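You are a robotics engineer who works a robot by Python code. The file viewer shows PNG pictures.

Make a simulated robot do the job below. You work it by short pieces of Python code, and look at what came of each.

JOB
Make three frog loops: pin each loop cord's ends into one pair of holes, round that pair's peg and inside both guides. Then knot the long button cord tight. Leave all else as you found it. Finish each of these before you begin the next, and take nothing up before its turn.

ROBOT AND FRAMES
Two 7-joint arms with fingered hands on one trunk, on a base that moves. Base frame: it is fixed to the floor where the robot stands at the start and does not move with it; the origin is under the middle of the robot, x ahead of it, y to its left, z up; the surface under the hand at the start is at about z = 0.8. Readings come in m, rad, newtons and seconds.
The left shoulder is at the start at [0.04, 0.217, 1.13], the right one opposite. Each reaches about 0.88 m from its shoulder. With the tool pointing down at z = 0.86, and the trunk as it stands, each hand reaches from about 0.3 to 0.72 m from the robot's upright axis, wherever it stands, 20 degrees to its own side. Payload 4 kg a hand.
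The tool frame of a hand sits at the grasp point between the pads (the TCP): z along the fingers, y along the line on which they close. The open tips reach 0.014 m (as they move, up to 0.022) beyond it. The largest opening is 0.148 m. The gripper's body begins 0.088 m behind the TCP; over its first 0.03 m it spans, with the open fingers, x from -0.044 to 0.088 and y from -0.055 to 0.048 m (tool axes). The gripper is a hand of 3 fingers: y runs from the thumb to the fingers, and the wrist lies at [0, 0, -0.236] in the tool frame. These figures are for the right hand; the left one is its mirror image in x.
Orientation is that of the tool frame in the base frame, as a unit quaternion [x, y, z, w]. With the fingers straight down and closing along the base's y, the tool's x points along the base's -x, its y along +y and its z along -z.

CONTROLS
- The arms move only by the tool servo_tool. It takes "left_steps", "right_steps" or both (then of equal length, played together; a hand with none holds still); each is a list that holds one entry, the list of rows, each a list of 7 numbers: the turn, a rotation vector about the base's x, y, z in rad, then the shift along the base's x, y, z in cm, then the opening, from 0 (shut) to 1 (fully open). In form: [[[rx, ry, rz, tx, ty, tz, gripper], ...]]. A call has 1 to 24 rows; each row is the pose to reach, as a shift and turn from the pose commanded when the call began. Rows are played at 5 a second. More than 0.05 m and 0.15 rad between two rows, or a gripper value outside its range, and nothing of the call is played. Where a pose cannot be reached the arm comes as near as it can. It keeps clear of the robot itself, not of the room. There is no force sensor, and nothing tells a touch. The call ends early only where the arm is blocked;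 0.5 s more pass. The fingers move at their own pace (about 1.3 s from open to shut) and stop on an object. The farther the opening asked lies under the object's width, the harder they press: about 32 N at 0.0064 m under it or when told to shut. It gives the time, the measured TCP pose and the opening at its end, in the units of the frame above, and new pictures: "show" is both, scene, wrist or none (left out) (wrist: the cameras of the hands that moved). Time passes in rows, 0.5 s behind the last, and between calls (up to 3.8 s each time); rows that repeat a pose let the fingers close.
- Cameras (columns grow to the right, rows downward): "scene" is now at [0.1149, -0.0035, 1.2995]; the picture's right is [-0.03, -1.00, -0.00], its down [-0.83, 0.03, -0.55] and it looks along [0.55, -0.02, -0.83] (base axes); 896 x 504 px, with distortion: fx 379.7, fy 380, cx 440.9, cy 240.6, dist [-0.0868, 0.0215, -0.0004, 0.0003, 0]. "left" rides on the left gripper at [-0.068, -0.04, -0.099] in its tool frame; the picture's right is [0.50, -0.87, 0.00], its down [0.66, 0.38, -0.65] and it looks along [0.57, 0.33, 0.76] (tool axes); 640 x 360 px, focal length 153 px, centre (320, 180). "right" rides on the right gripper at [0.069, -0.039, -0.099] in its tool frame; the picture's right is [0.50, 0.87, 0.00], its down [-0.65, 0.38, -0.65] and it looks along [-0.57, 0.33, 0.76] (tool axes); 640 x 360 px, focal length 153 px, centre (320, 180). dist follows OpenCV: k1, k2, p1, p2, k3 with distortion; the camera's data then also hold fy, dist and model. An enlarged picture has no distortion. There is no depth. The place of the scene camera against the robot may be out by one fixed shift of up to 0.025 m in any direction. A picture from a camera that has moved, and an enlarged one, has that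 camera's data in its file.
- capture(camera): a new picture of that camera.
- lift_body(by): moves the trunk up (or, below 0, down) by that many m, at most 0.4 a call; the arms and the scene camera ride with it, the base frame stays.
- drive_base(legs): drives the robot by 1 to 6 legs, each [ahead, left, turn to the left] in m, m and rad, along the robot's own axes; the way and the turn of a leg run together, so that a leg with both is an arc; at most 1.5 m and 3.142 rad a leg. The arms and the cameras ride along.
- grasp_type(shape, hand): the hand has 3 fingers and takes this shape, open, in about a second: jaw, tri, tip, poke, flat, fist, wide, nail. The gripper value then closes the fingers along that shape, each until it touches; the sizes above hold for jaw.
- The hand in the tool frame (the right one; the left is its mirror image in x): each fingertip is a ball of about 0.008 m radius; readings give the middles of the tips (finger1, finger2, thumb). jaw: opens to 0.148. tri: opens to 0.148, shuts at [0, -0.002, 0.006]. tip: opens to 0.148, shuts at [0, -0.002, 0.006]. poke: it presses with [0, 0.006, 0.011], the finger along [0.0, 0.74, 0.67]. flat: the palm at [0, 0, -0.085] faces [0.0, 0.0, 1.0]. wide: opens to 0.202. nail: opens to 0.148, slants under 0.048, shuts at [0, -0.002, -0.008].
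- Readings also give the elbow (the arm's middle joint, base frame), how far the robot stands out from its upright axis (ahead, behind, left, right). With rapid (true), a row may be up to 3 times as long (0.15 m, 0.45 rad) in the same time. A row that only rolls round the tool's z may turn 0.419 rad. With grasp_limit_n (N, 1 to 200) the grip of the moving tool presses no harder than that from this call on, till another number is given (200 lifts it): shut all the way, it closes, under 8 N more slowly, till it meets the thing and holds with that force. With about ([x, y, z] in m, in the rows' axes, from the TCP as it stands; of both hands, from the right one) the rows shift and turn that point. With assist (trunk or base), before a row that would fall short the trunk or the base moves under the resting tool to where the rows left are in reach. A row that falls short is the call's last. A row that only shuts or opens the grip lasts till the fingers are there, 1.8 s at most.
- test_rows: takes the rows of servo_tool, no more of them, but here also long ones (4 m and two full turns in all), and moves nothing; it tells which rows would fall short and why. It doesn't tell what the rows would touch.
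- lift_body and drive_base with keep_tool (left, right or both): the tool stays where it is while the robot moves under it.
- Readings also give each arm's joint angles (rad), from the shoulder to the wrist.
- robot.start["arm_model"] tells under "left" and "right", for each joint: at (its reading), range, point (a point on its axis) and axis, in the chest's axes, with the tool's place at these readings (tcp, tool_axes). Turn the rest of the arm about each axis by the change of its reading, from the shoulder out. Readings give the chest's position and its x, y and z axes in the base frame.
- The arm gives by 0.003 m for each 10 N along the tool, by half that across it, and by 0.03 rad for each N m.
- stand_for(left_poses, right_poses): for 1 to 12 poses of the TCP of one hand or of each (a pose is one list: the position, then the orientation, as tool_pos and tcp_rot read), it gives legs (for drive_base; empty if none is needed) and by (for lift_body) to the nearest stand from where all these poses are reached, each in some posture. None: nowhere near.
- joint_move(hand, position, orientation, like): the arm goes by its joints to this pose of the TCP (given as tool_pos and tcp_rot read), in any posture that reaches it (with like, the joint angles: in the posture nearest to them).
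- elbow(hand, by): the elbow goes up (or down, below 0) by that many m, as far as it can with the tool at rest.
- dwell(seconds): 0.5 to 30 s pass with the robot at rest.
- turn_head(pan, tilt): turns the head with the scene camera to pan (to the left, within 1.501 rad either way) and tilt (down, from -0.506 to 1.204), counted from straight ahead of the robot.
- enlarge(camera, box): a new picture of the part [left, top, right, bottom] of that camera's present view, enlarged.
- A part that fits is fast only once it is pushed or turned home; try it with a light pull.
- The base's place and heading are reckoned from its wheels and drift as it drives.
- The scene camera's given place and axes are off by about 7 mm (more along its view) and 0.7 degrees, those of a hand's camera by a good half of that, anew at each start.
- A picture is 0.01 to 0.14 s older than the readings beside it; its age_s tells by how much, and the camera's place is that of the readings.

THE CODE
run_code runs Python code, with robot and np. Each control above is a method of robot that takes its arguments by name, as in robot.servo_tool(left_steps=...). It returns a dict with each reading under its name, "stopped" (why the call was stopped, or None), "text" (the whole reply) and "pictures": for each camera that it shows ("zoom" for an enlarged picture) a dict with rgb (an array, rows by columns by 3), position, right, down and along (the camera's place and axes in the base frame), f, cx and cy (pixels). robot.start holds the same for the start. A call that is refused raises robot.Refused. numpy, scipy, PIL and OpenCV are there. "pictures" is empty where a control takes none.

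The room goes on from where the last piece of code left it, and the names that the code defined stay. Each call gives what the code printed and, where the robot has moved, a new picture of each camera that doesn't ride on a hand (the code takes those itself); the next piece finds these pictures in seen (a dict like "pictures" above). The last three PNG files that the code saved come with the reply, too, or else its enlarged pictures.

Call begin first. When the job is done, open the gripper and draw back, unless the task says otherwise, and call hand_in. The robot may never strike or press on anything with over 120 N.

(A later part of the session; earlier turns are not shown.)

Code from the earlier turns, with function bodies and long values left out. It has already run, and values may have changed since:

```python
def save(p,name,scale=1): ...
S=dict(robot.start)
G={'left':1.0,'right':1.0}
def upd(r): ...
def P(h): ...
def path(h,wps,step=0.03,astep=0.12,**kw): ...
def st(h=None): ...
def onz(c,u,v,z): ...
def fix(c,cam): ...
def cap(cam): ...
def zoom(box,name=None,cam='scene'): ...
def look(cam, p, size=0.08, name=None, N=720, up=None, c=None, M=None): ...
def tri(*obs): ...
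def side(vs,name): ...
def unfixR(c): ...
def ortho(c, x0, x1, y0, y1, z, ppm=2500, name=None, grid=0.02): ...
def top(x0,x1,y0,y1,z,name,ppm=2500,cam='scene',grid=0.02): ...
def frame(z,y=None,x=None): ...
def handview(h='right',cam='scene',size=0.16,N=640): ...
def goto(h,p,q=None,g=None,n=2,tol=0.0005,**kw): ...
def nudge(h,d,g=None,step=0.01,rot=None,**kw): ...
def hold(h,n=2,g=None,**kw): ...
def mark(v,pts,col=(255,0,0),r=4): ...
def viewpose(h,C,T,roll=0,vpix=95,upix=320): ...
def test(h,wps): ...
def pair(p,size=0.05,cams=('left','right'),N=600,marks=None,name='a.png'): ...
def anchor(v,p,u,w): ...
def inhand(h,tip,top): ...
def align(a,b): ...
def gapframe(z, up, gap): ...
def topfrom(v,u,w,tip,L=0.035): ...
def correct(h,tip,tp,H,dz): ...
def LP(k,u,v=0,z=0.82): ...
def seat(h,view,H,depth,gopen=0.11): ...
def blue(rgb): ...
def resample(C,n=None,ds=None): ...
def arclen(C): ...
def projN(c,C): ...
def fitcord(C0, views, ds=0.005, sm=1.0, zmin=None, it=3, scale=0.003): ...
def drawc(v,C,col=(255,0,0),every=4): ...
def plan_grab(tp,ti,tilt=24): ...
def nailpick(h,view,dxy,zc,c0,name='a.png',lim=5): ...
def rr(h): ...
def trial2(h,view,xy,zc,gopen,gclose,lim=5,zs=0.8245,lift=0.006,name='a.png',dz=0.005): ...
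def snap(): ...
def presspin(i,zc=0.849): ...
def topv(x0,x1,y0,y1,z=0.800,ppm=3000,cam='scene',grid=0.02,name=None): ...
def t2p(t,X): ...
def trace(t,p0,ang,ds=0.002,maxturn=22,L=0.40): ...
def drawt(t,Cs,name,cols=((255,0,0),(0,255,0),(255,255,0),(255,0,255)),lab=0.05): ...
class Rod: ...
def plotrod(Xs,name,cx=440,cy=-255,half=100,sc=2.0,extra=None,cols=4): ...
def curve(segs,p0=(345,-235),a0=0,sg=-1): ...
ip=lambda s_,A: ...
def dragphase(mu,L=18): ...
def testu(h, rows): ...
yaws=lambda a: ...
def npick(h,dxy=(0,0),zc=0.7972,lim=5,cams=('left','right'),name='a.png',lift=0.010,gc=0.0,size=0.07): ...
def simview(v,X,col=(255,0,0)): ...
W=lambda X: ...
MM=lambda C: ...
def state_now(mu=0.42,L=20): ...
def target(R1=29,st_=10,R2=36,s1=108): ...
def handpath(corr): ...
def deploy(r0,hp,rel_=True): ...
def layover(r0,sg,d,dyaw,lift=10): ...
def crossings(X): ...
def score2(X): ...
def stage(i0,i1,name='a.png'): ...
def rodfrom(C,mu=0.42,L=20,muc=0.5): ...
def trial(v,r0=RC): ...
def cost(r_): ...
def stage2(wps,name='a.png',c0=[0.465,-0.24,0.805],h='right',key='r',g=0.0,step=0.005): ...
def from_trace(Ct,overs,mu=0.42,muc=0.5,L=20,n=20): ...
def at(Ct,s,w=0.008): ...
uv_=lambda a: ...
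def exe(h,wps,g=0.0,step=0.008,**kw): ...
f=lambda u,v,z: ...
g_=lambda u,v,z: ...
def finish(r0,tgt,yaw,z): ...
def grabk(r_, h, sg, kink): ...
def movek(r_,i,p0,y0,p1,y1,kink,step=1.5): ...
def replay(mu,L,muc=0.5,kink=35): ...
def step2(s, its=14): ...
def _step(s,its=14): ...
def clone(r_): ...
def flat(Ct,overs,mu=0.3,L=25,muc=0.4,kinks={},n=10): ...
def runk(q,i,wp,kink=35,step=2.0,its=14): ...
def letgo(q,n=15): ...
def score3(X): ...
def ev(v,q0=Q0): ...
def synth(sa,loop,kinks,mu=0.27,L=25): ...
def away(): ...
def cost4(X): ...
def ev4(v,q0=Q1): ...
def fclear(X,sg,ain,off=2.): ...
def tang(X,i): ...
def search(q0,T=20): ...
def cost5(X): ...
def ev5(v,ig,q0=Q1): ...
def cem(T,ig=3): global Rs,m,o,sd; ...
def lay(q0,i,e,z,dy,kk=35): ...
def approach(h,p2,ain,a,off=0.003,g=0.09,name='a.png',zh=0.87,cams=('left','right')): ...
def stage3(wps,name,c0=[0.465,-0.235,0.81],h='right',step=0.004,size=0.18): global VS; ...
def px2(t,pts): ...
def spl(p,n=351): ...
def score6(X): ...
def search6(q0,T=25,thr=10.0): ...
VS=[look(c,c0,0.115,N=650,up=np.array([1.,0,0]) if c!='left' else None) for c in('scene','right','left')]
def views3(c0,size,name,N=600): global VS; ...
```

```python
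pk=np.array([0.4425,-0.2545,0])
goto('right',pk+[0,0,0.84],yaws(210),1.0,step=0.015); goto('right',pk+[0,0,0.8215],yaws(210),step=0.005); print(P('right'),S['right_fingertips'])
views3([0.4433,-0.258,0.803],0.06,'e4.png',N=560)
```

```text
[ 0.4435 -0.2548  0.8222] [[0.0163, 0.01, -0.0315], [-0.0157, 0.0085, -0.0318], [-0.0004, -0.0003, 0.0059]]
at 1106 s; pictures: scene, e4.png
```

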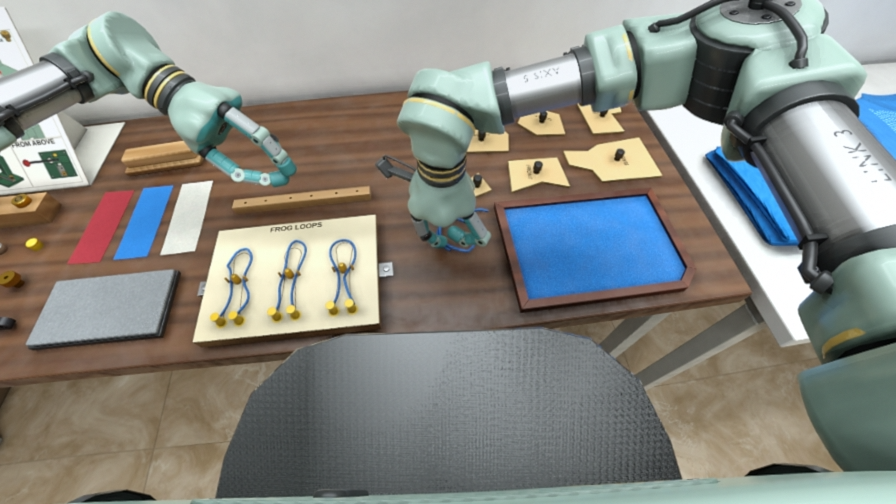

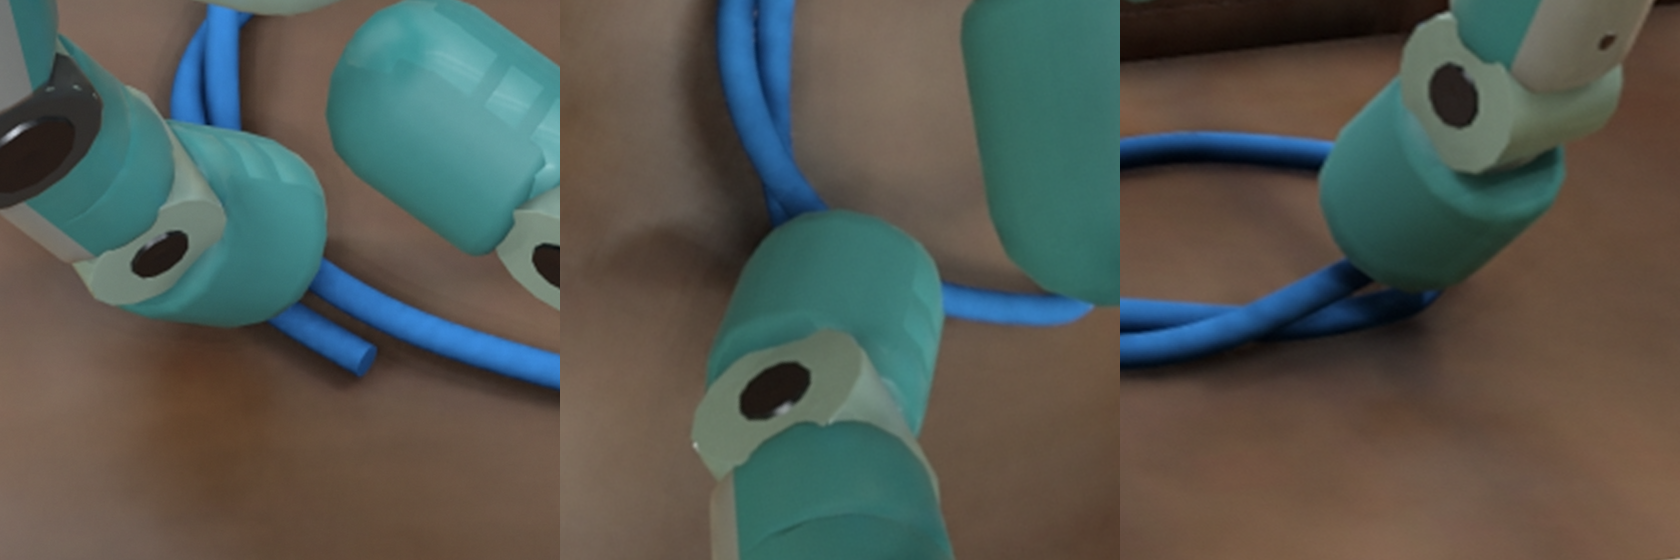

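```python
c0=[0.4433,-0.258,0.803]; vs=[]
nudge('right',[-0.0015,0.0012,-0.002],step=0.002)
for k in range(3):
    nudge('right',[0,0,-0.0017],step=0.002); print(P('right')); vs.append(look('left',c0,0.05,N=420))
vs.append(look('scene',c0,0.06,N=420,up=np.array([1.,0,0])))
side(vs,'e5.png')
```

```text
[ 0.4429 -0.2547  0.8181]
[ 0.4422 -0.2545  0.8168]
[ 0.4419 -0.2539  0.8165]
at 1108 s; pictures: scene, e5.png
```

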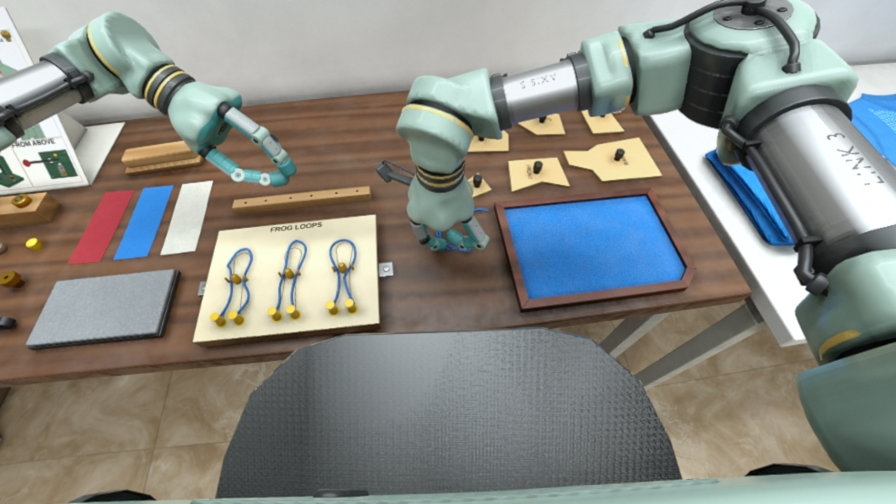

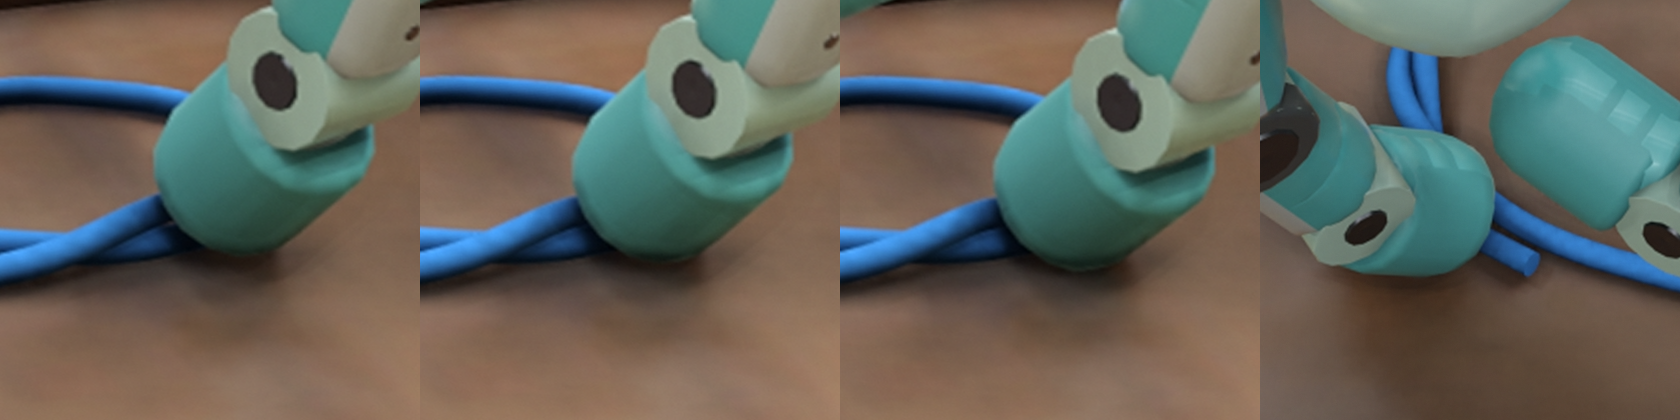

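```python
nudge('right',[-0.012,0.001,0],step=0.002); print(P('right'))
views3([0.445,-0.262,0.803],0.09,'e6.png',N=560)
```

```text
[ 0.4294 -0.2524  0.8139]
at 1110 s; pictures: scene, e6.png
```

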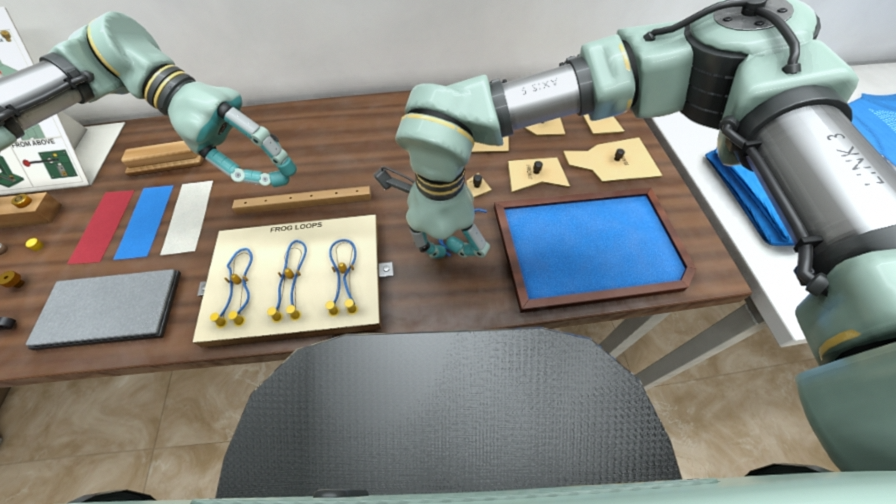

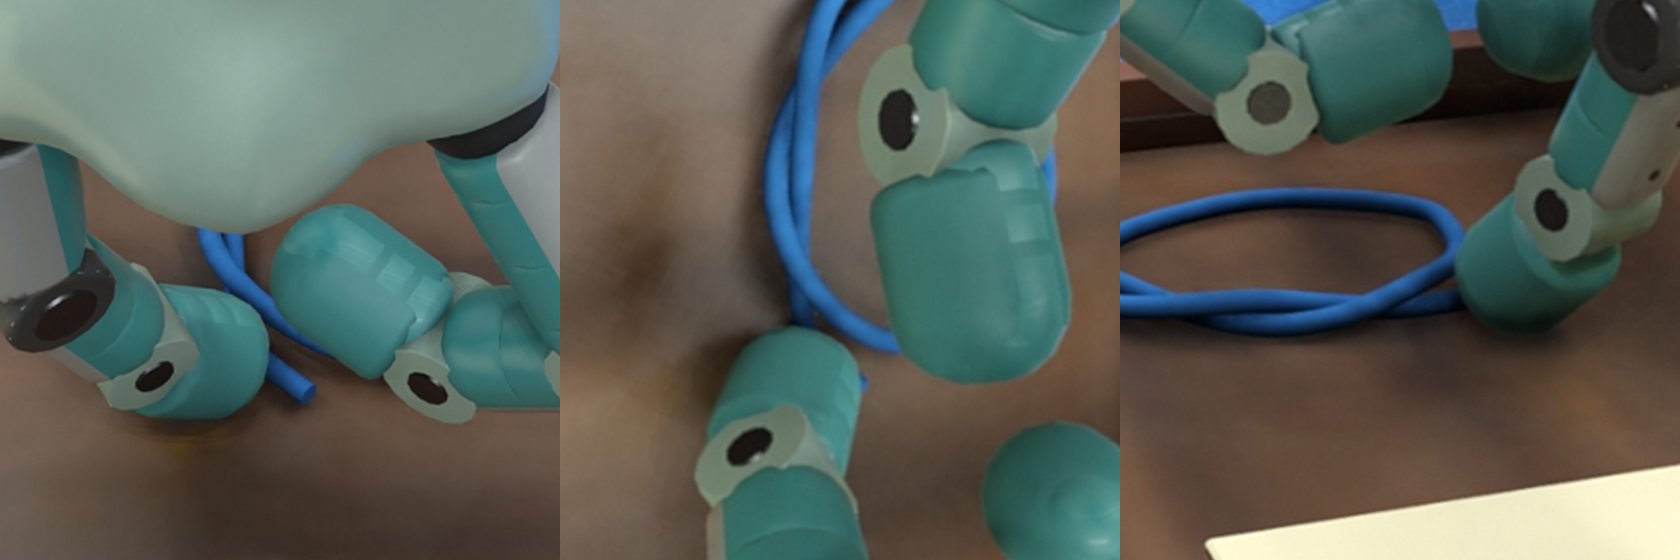

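```python
print(onz(VS[0],308,394,0.80))
nudge('right',[-0.010,0.000,0],step=0.002); print(P('right'))
views3([0.44,-0.262,0.803],0.09,'e7.png',N=560)
```

```text
[ 0.4254 -0.2665  0.8   ]
[ 0.4191 -0.2529  0.816 ]
at 1111 s; pictures: scene, e7.png
```

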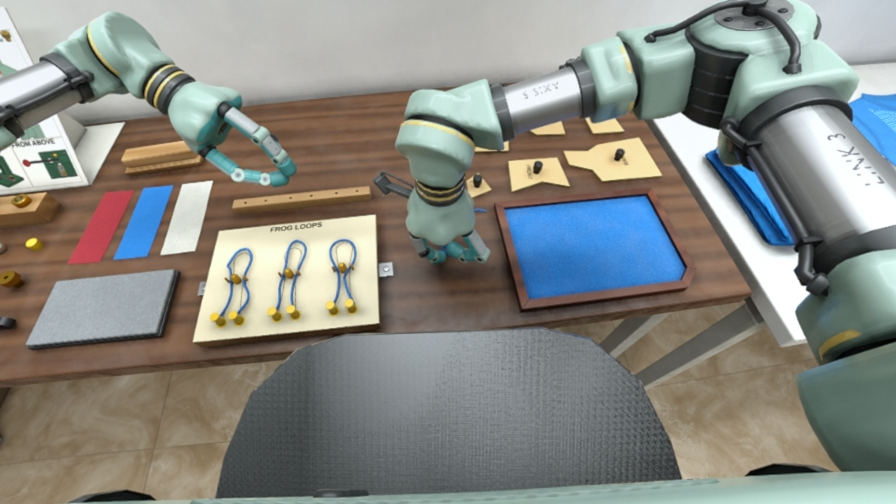

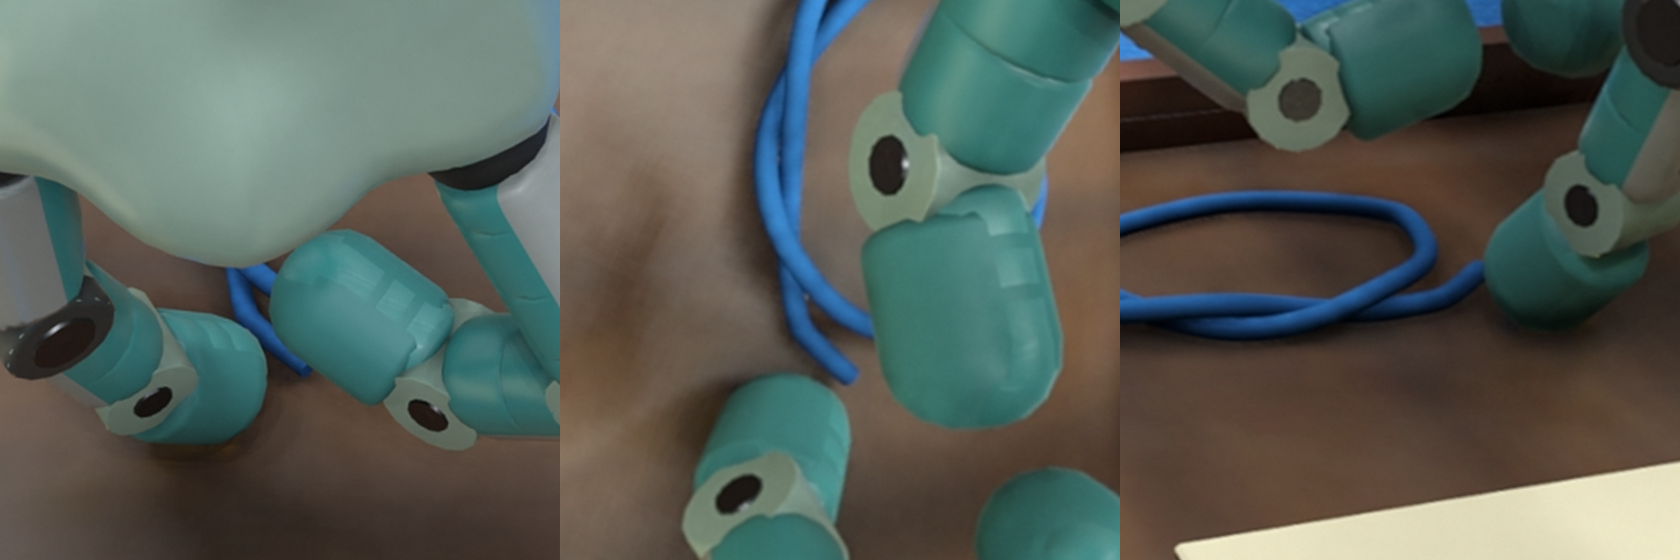

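```python
kk=onz(VS[1],237,322,0.80); tp=onz(VS[1],291,377,0.80); print(kk,tp)
def pressdrag(h,pt,d,name,zc=0.8152,yaw=210,c0=None):
    nudge(h,[0,0,0.010],step=0.003)
    goto(h,[pt[0],pt[1],0.8225],yaws(yaw),step=0.005); print('above',P(h),pt)
    nudge(h,[0,0,zc-P(h)[2]],step=0.002); print('down',P(h)); c0=np.r_[pt[:2],0.803]+np.r_[d,0]/2; vs=[look('left',c0,0.08,N=450),look('scene',c0,0.08,N=450,up=np.array([1.,0,0]))]
    nudge(h,[d[0],d[1],0],step=0.002); print('end',P(h)); vs+=[look('left',c0,0.08,N=450),look('scene',c0,0.08,N=450,up=np.array([1.,0,0]))]
    side(vs,name)
pressdrag('right',kk+0.001*uv_(300)+[0.0005,0,0],[-0.018,0.002],'e8.png')
```

```text
[ 0.4334 -0.2557  0.8   ] [ 0.4228 -0.2663  0.8   ]
above [ 0.4341 -0.256   0.8221] [ 0.4344 -0.2566  0.8   ]
down [ 0.435  -0.2573  0.8163]
end [ 0.4197 -0.2558  0.8173]
at 1118 s; pictures: scene, e8.png
```

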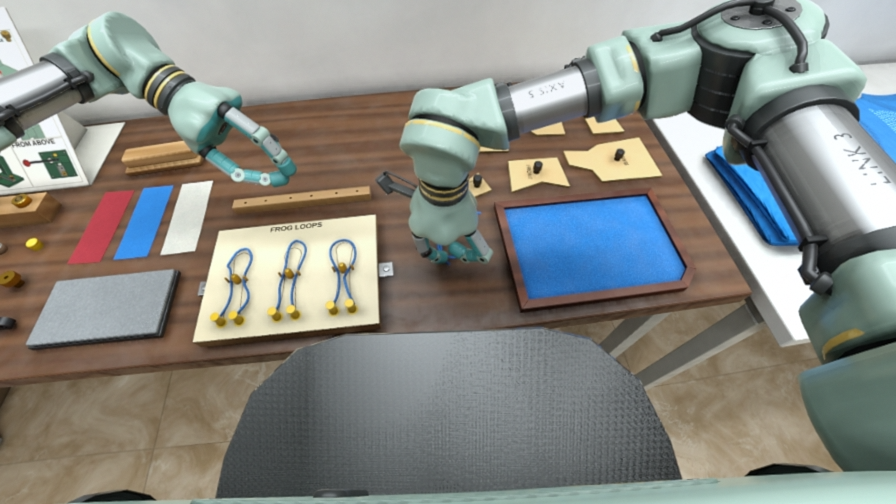

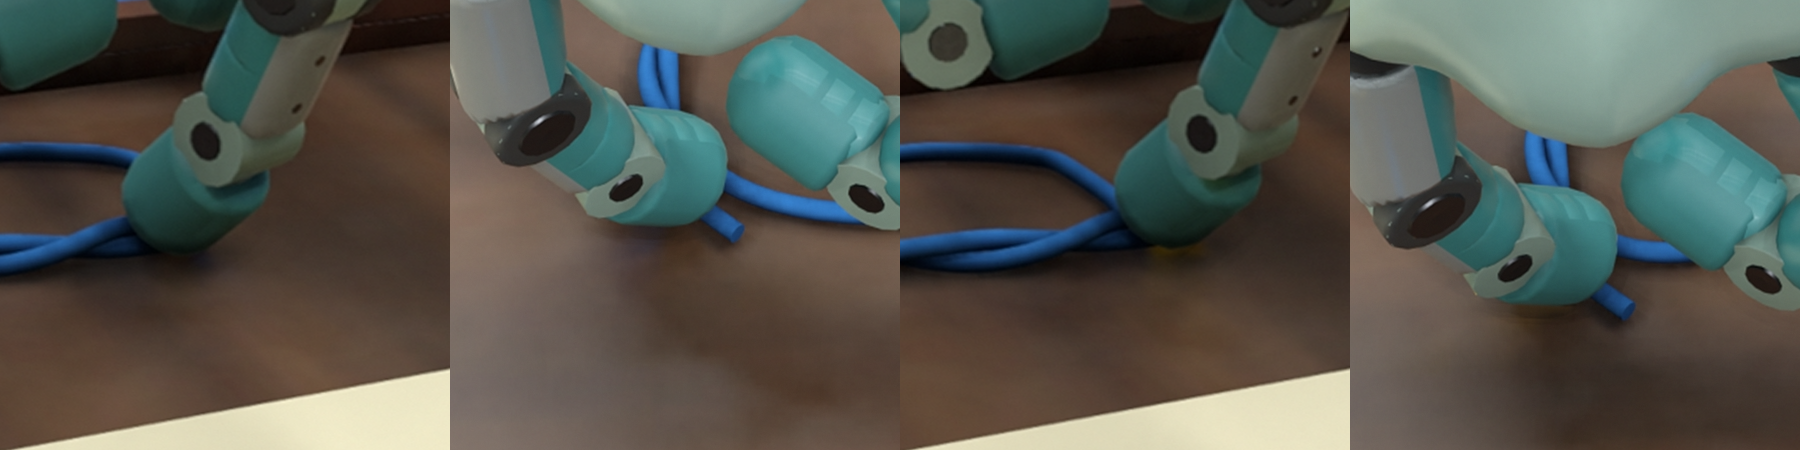

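```python
nudge('right',[-0.020,0.008,0],step=0.002); print(P('right')); v1=look('scene',[0.41,-0.25,0.803],0.09,N=450,up=np.array([1.,0,0]))
nudge('right',[-0.016,0.014,0],step=0.002); print(P('right')); v2=look('scene',[0.40,-0.24,0.803],0.09,N=450,up=np.array([1.,0,0]))
nudge('right',[0,0,0.012],step=0.003); nudge('right',[0,0,0.05],step=0.015)
side([v1,v2],'e9.png')
path('right',[([0.40,-0.40,0.92],yaws(120),1.0)],step=0.025)
tt=topv(0.35,0.53,-0.35,-0.17,ppm=4200,name='f1.png')
```

```text
[ 0.3987 -0.2478  0.8183]
[ 0.3826 -0.2342  0.8179]
at 1129 s; pictures: scene, e9.png, f1.png
```

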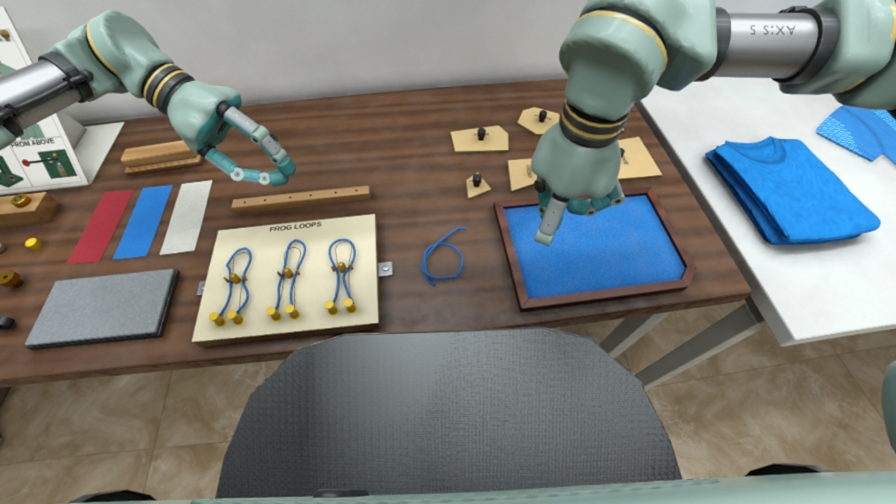

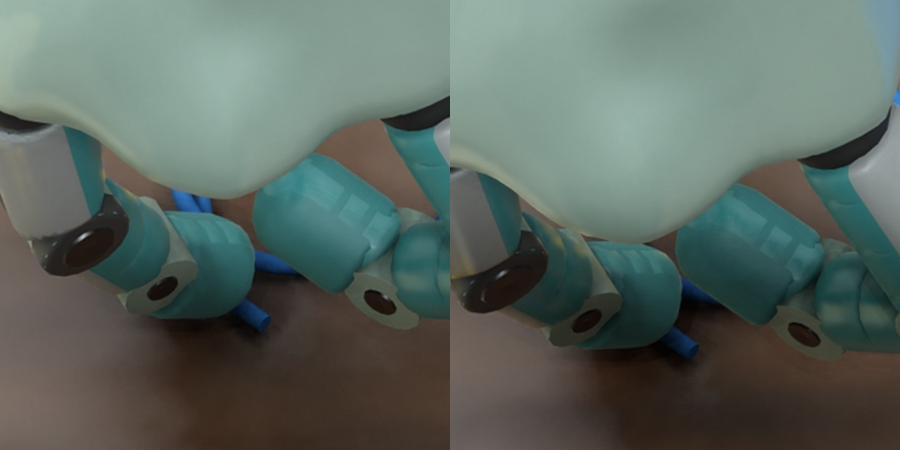

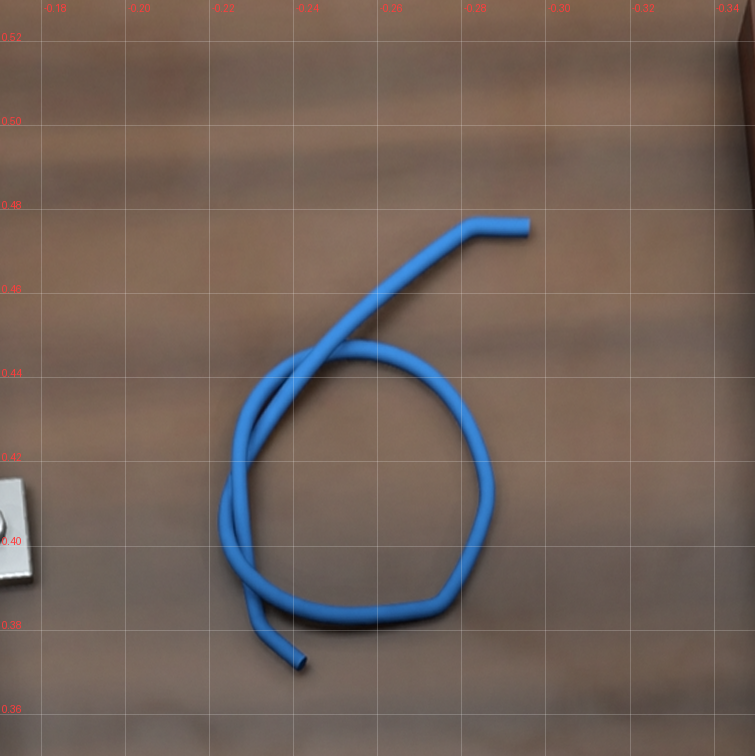

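```python
upd(robot.grasp_type(shape='nail',hand='right')); G['right']=1; hold('right',2,0.09)
kB=px2(tt,[(470,228)])[0]; kA=px2(tt,[(259,625)])[0]; print(kB,kA)
approach('right',kB+[-0.001,0.001],206,56,off=0.0015,name='f2.png',zh=0.88)
```

```text
[ 0.4757 -0.2819] [ 0.3812 -0.2317]
[ 0.4775 -0.2812  0.8071] [ 0.4761 -0.2802  0.    ]
at 1141 s; pictures: scene, f2.png
```

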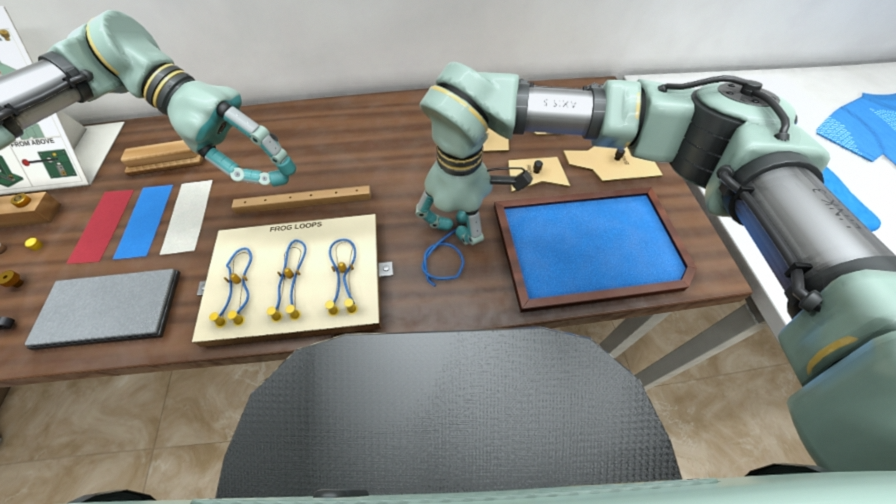

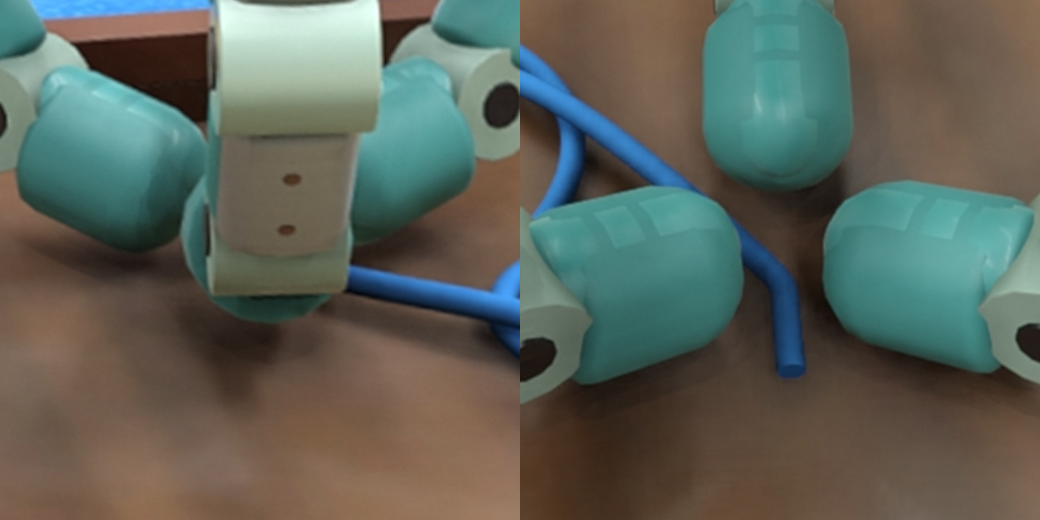

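```python
npick('right',(-0.001,0.0005),lim=8,name='f3.png',size=0.10)
qL=yaws(150)
print(testu('left',[([0.42,-0.10,0.97],yaws(100),0),([0.385,-0.17,0.93],yaws(150),0),([0.381,-0.232,0.86],yaws(150),0),([0.381,-0.232,0.815],yaws(150),0),([0.325,-0.225,0.815],yaws(150),0)]))
```

```text
down [ 0.4749 -0.2782  0.7994]
shut [ 0.4733 -0.2786  0.7994] [[0.0085, 0.0047, -0.0079], [-0.0073, 0.0039, -0.008], [-0.0006, -0.0064, -0.008]]
lift [ 0.4751 -0.2781  0.8072] [[0.0074, 0.0048, -0.0069], [-0.0076, 0.0039, -0.0067], [-0.0003, -0.0069, -0.0067]]
every row is in reach
left fingertips at the last pose, as now bent (base frame): [[0.316, -0.225, 0.81], [0.328, -0.232, 0.809], [0.327, -0.22, 0.81]]
at 1146 s; pictures: scene, f3.png
```

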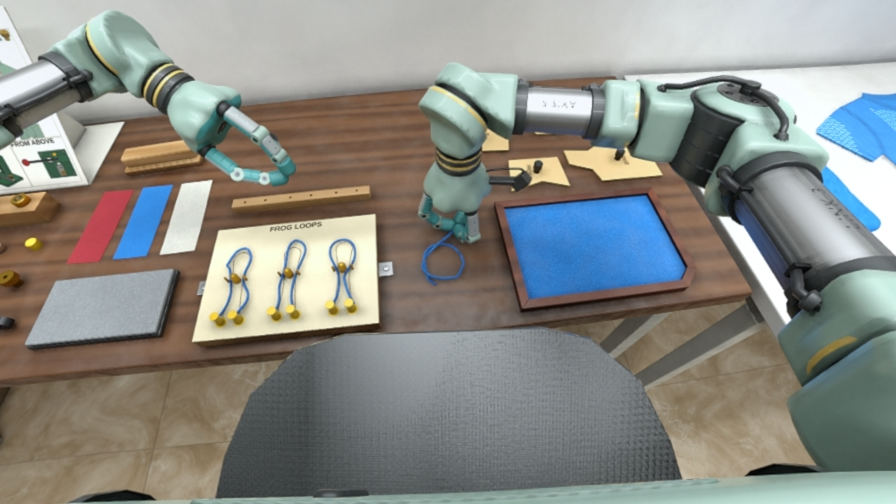

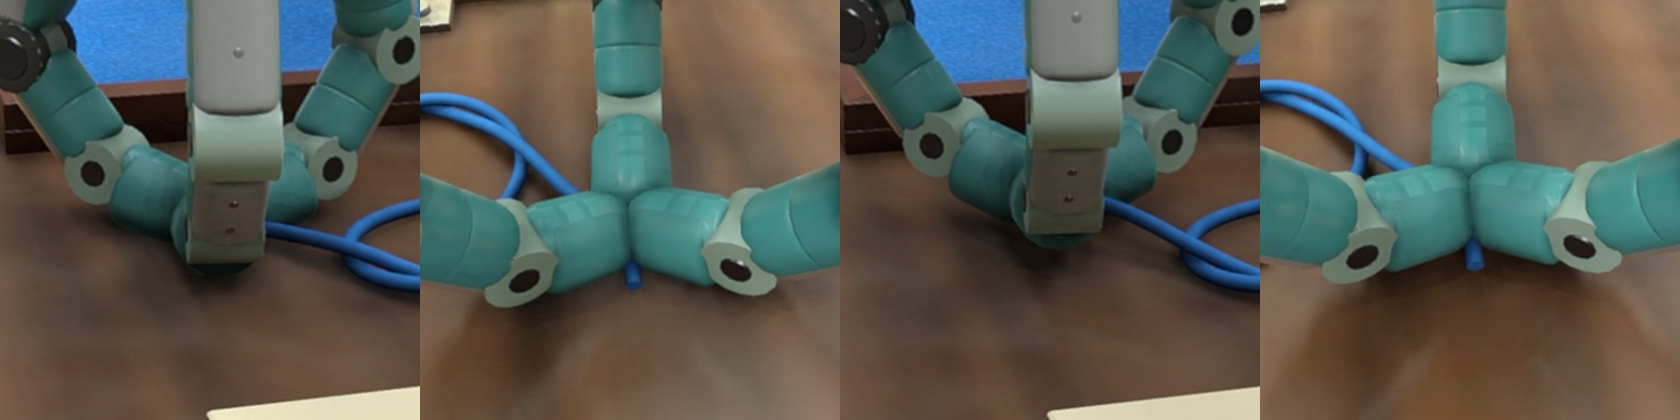

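```python
path('right',[([0.49,-0.280,0.812],yaws(66),0.0),([0.52,-0.275,0.813],yaws(78),0.0)],step=0.003); print(P('right'))
tt=topv(0.37,0.53,-0.33,-0.19,ppm=4200,name='f4.png')
```

```text
[ 0.5206 -0.2765  0.8136]
at 1150 s; pictures: scene, f4.png
```

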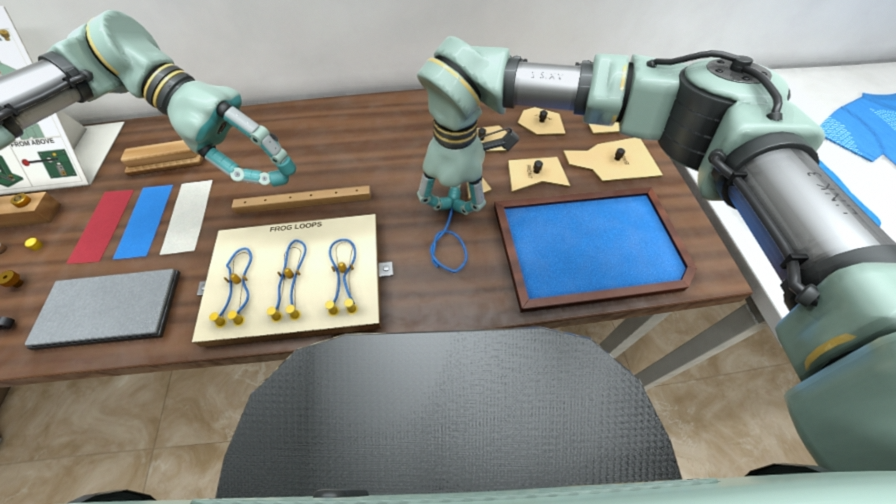

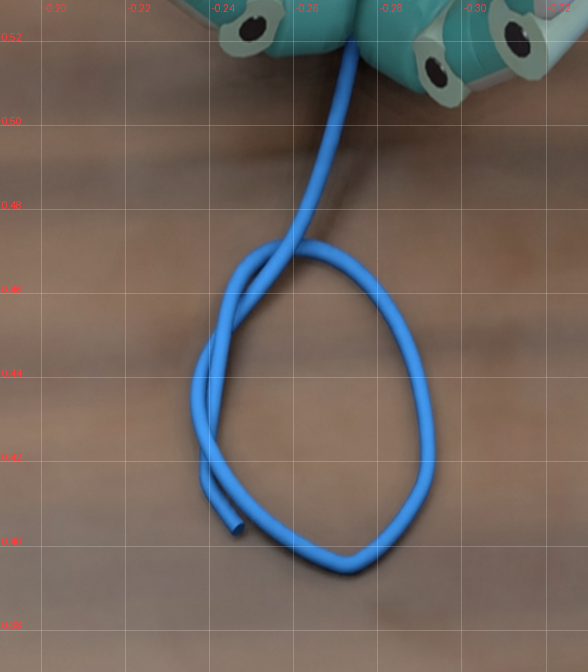

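```python
path('right',[([0.502,-0.267,0.810],yaws(70),0.0)],step=0.002); print(P('right'))
tt=topv(0.36,0.52,-0.33,-0.19,ppm=4200,name='f5.png')
```

```text
[ 0.5029 -0.2675  0.8095]
at 1152 s; pictures: scene, f5.png
```

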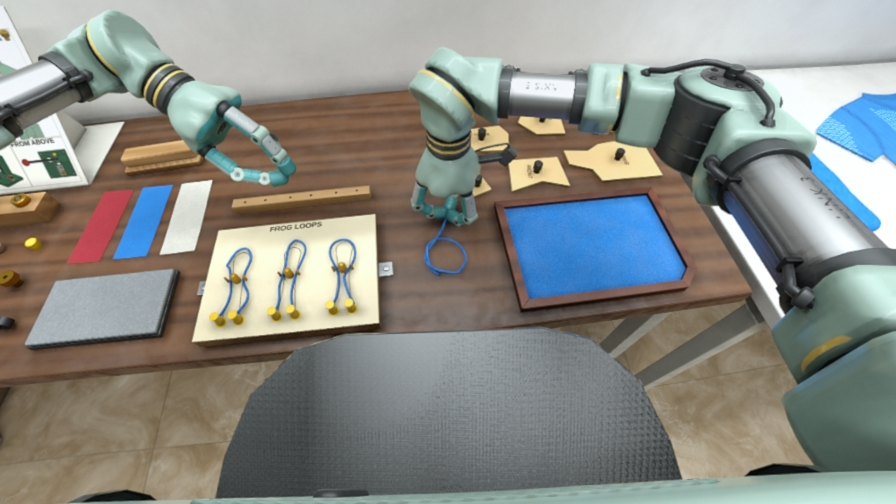

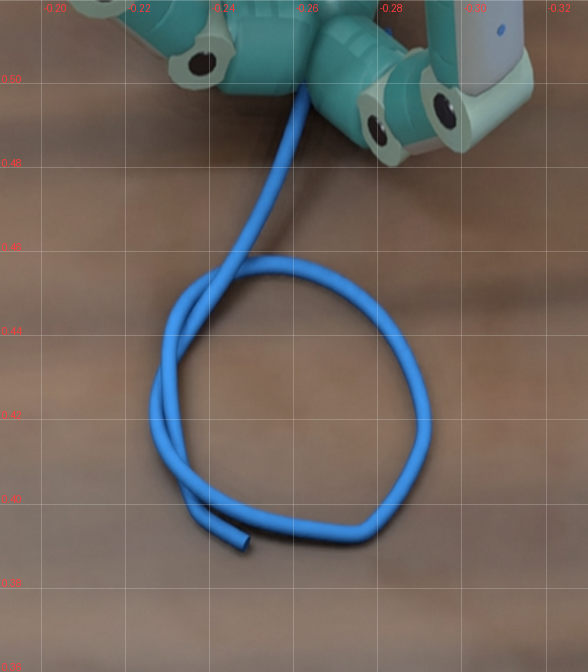

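```python
kA=np.r_[px2(tt,[(197,514)])[0],0]; print(kA)
path('left',[([0.45,-0.04,1.0],None,0),([0.41,-0.08,1.0],yaws(100),0),([0.39,-0.13,0.97],yaws(160),0)],step=0.025)
upd(robot.grasp_type(shape='poke',hand='left')); G['left']=1; print(S['left_fingertips'])
pA=kA-0.0018*uv_(70)+0.0005*uv_(135)
print(testu('left',[(pA+[0,0,0.90],yaws(160),1),(pA+[0,0,0.815],yaws(160),1),(pA+[-0.065,0.005,0.815],yaws(160),1)]))
goto('left',pA+[-0.005,0.01,0.89],yaws(160),1.0,step=0.02); st()
```

```text
[ 0.3976 -0.2369  0.    ]
[[-0.0141, 0.0081, -0.03], [0.0151, 0.0074, -0.0282], [-0.0004, 0.0029, 0.0054]]
every row is in reach
left fingertips at the last pose, as now bent (base frame): [[0.316, -0.235, 0.843], [0.343, -0.245, 0.843], [0.331, -0.235, 0.808]]
left [ 0.3927 -0.23    0.8918] [ 0.9851 -0.172  -0.002   0.    ] w 0.0 j [1.607, 0.309, -1.669, 2.023, -2.135, 1.785, 2.379] el [0.398, 0.045, 1.1545]
right [ 0.5024 -0.2672  0.8094] [-0.5751  0.8181  0.002  -0.002 ] w 0.0 j [1.377, 0.243, -1.595, 1.532, -2.321, 1.801, 1.086] el [0.394, -0.5272, 1.0751]
t 1162.9
at 1163 s; pictures: scene
```

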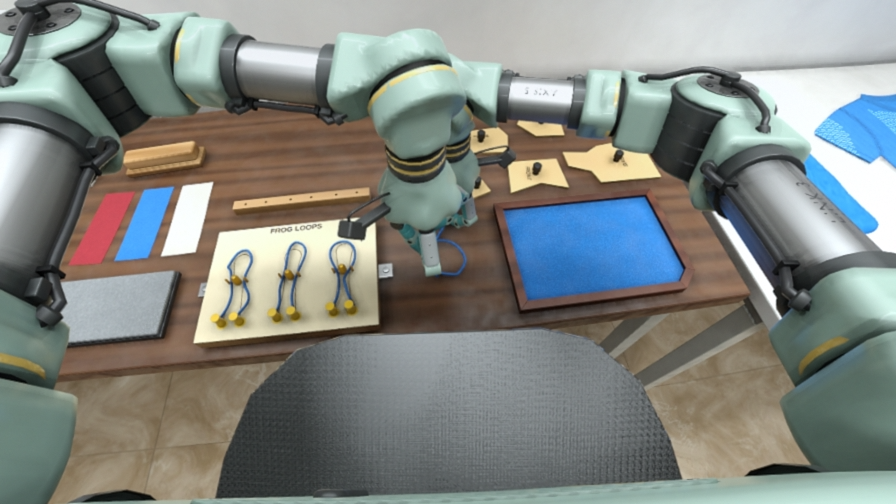

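```python
print(S['left_fingertips']); aL=180
pA=kA-0.0018*uv_(270+aL)+0.0005*uv_(135)
print(testu('left',[(pA+[0,0,0.89],yaws(aL),1),(pA+[0,0,0.815],yaws(aL),1),(pA+[-0.065,0.005,0.815],yaws(aL),1)]))
goto('left',pA+[0,0,0.88],yaws(aL),1.0,step=0.01); r=goto('left',pA+[0,0,0.845],yaws(aL),step=0.006); print(P('left'),S['left_fingertips'])
save(cap('left'),'f6.png',1.3); save(cap('right'),'f7.png',1.3)
```

```text
[[-0.0153, 0.0107, -0.0328], [0.0162, 0.01, -0.0324], [0.0, 0.0001, 0.0058]]
every row is in reach
left fingertips at the last pose, as now bent (base frame): [[0.315, -0.244, 0.847], [0.347, -0.244, 0.847], [0.331, -0.234, 0.808]]
[ 0.3955 -0.237   0.8452] [[-0.0153, 0.0107, -0.0328], [0.0162, 0.01, -0.0324], [0.0, 0.0001, 0.0058]]
at 1168 s; pictures: scene, f6.png, f7.png
```

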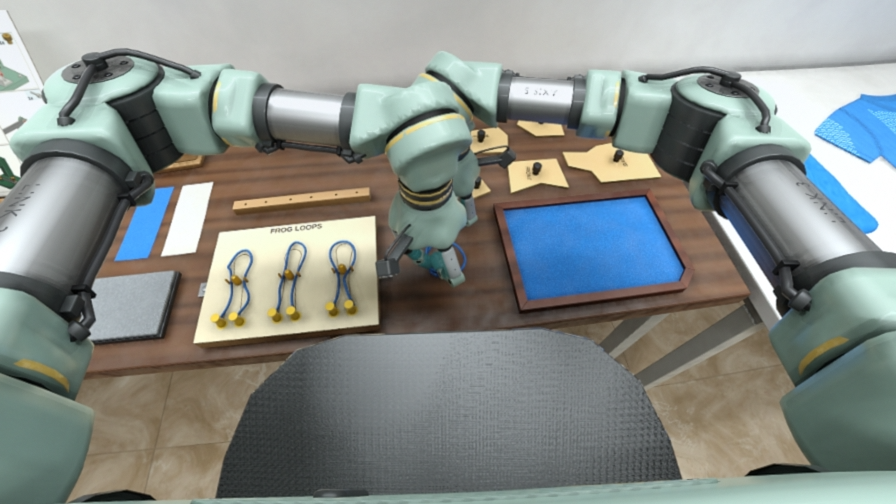

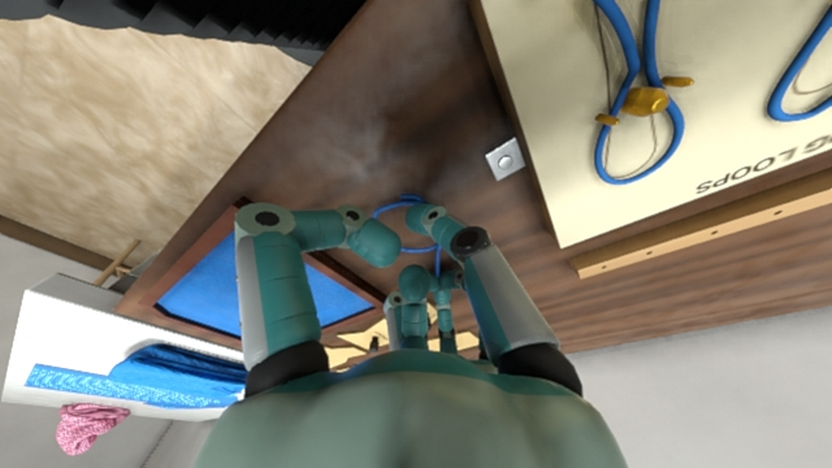

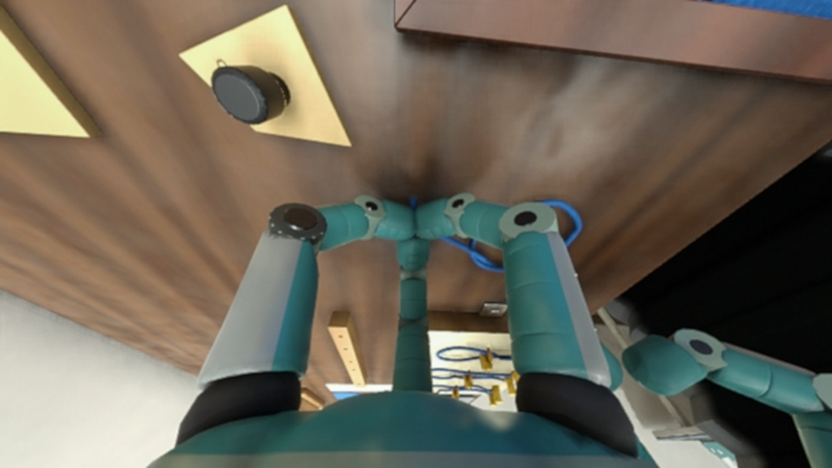

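```python
v0=look('left',kA+[0,0,0.80],0.05,N=560)
goto('left',pA+[0,0,0.824],yaws(aL),step=0.005); print(P('left'),pA)
v1=look('left',kA+[0,0,0.80],0.05,N=560); v2=look('scene',kA+[0,0,0.80],0.06,N=560,up=np.array([1.,0,0]))
side([v0,v1,v2],'f8.png')
```

```text
[ 0.3966 -0.2394  0.8234] [ 0.3973 -0.2384  0.    ]
at 1171 s; pictures: scene, f8.png
```

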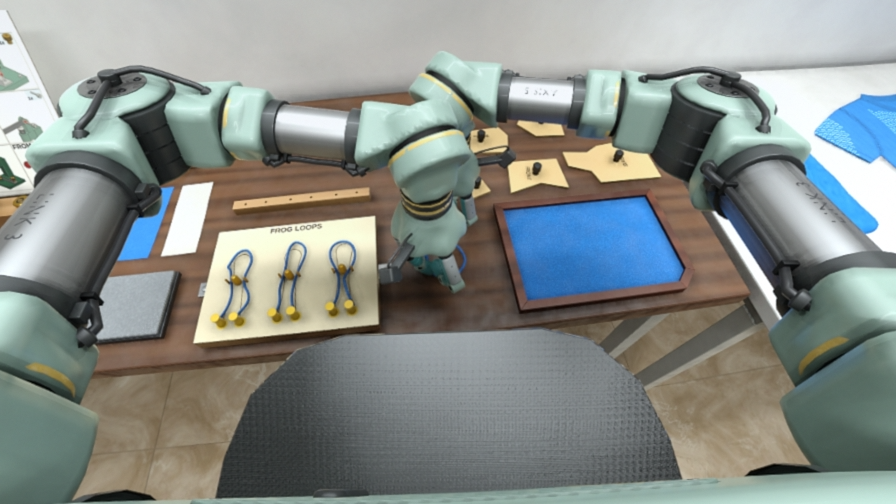

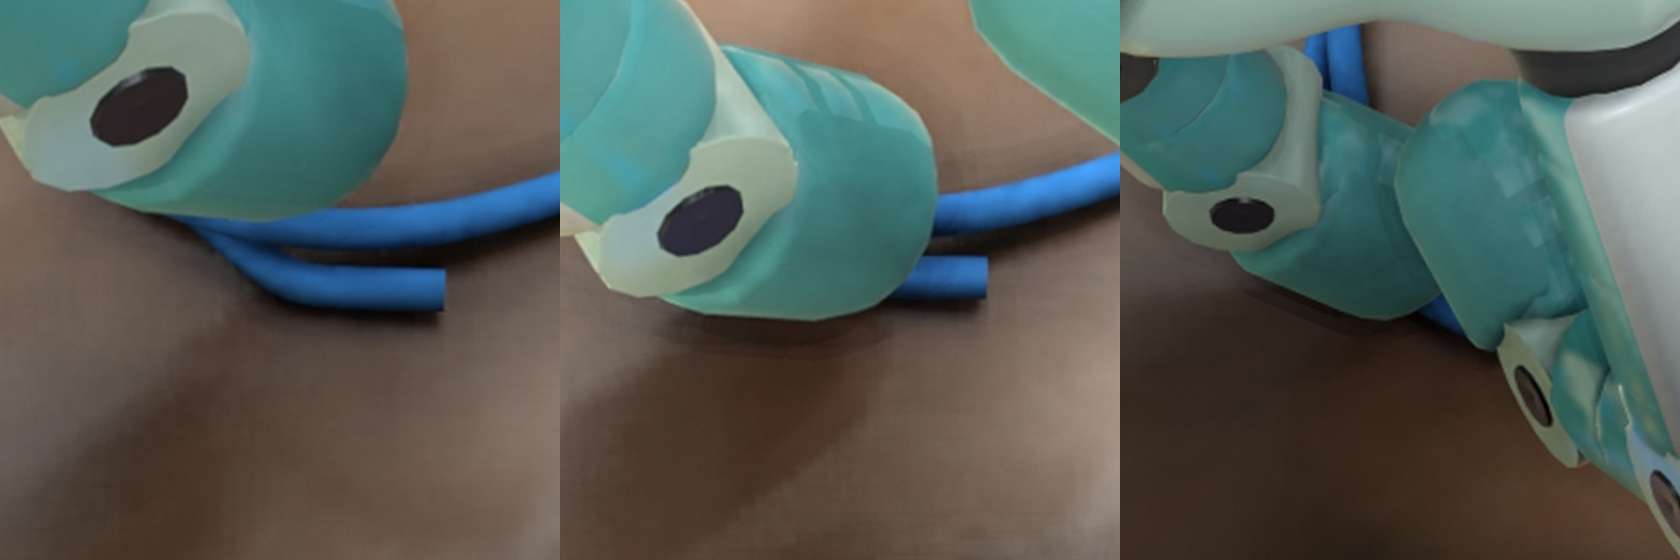

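```python
nudge('left',[0,0.0006,0.8152-P('left')[2]],step=0.002); print(P('left'))
v0=look('left',kA+[0,0,0.80],0.06,N=520)
nudge('left',[-0.012,0.002,0],step=0.002); print(P('left'))
v1=look('left',kA+[-0.006,0,0.80],0.06,N=520); v2=look('right',kA+[0.02,-0.01,0.80],0.12,N=520)
side([v0,v1,v2],'f9.png')
```

```text
[ 0.3981 -0.2377  0.8187]
[ 0.3857 -0.2362  0.8187]
at 1174 s; pictures: scene, f9.png
```

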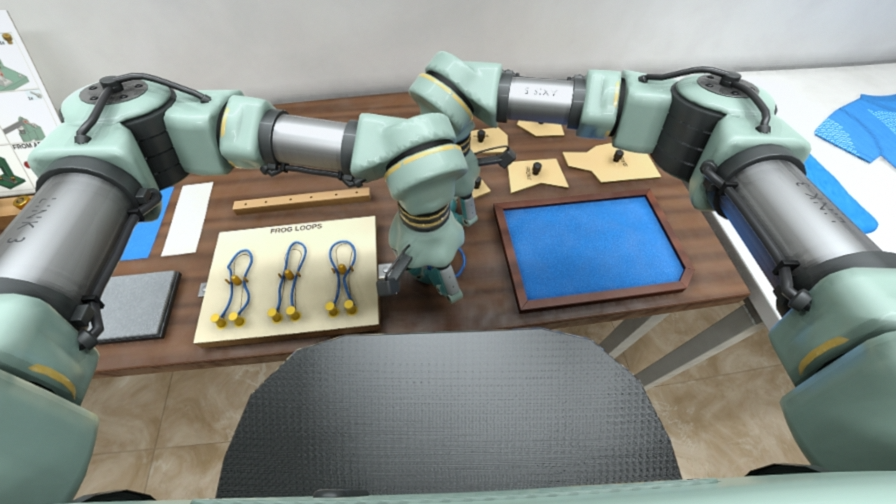

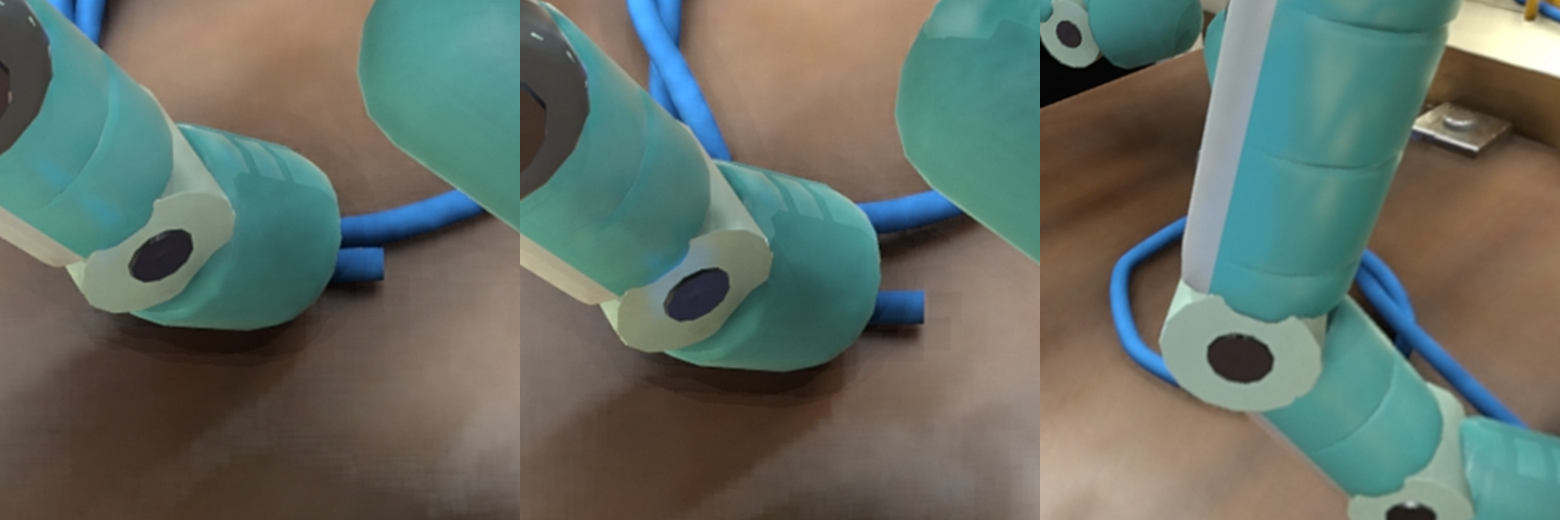

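```python
vs=[]
for k in range(2):
    nudge('left',[-0.018,0.002,0],step=0.002); print(P('left'),P('right'))
    vs.append(look('left',P('left')*[1,1,0]+[0.03,-0.01,0.80],0.12,N=520))
vs.append(look('right',[0.43,-0.255,0.80],0.14,N=520))
side(vs,'g1.png')
```

```text
[ 0.3675 -0.2339  0.8174] [ 0.5025 -0.2672  0.8097]
[ 0.3486 -0.2313  0.8178] [ 0.5023 -0.267   0.8096]
at 1179 s; pictures: scene, g1.png
```

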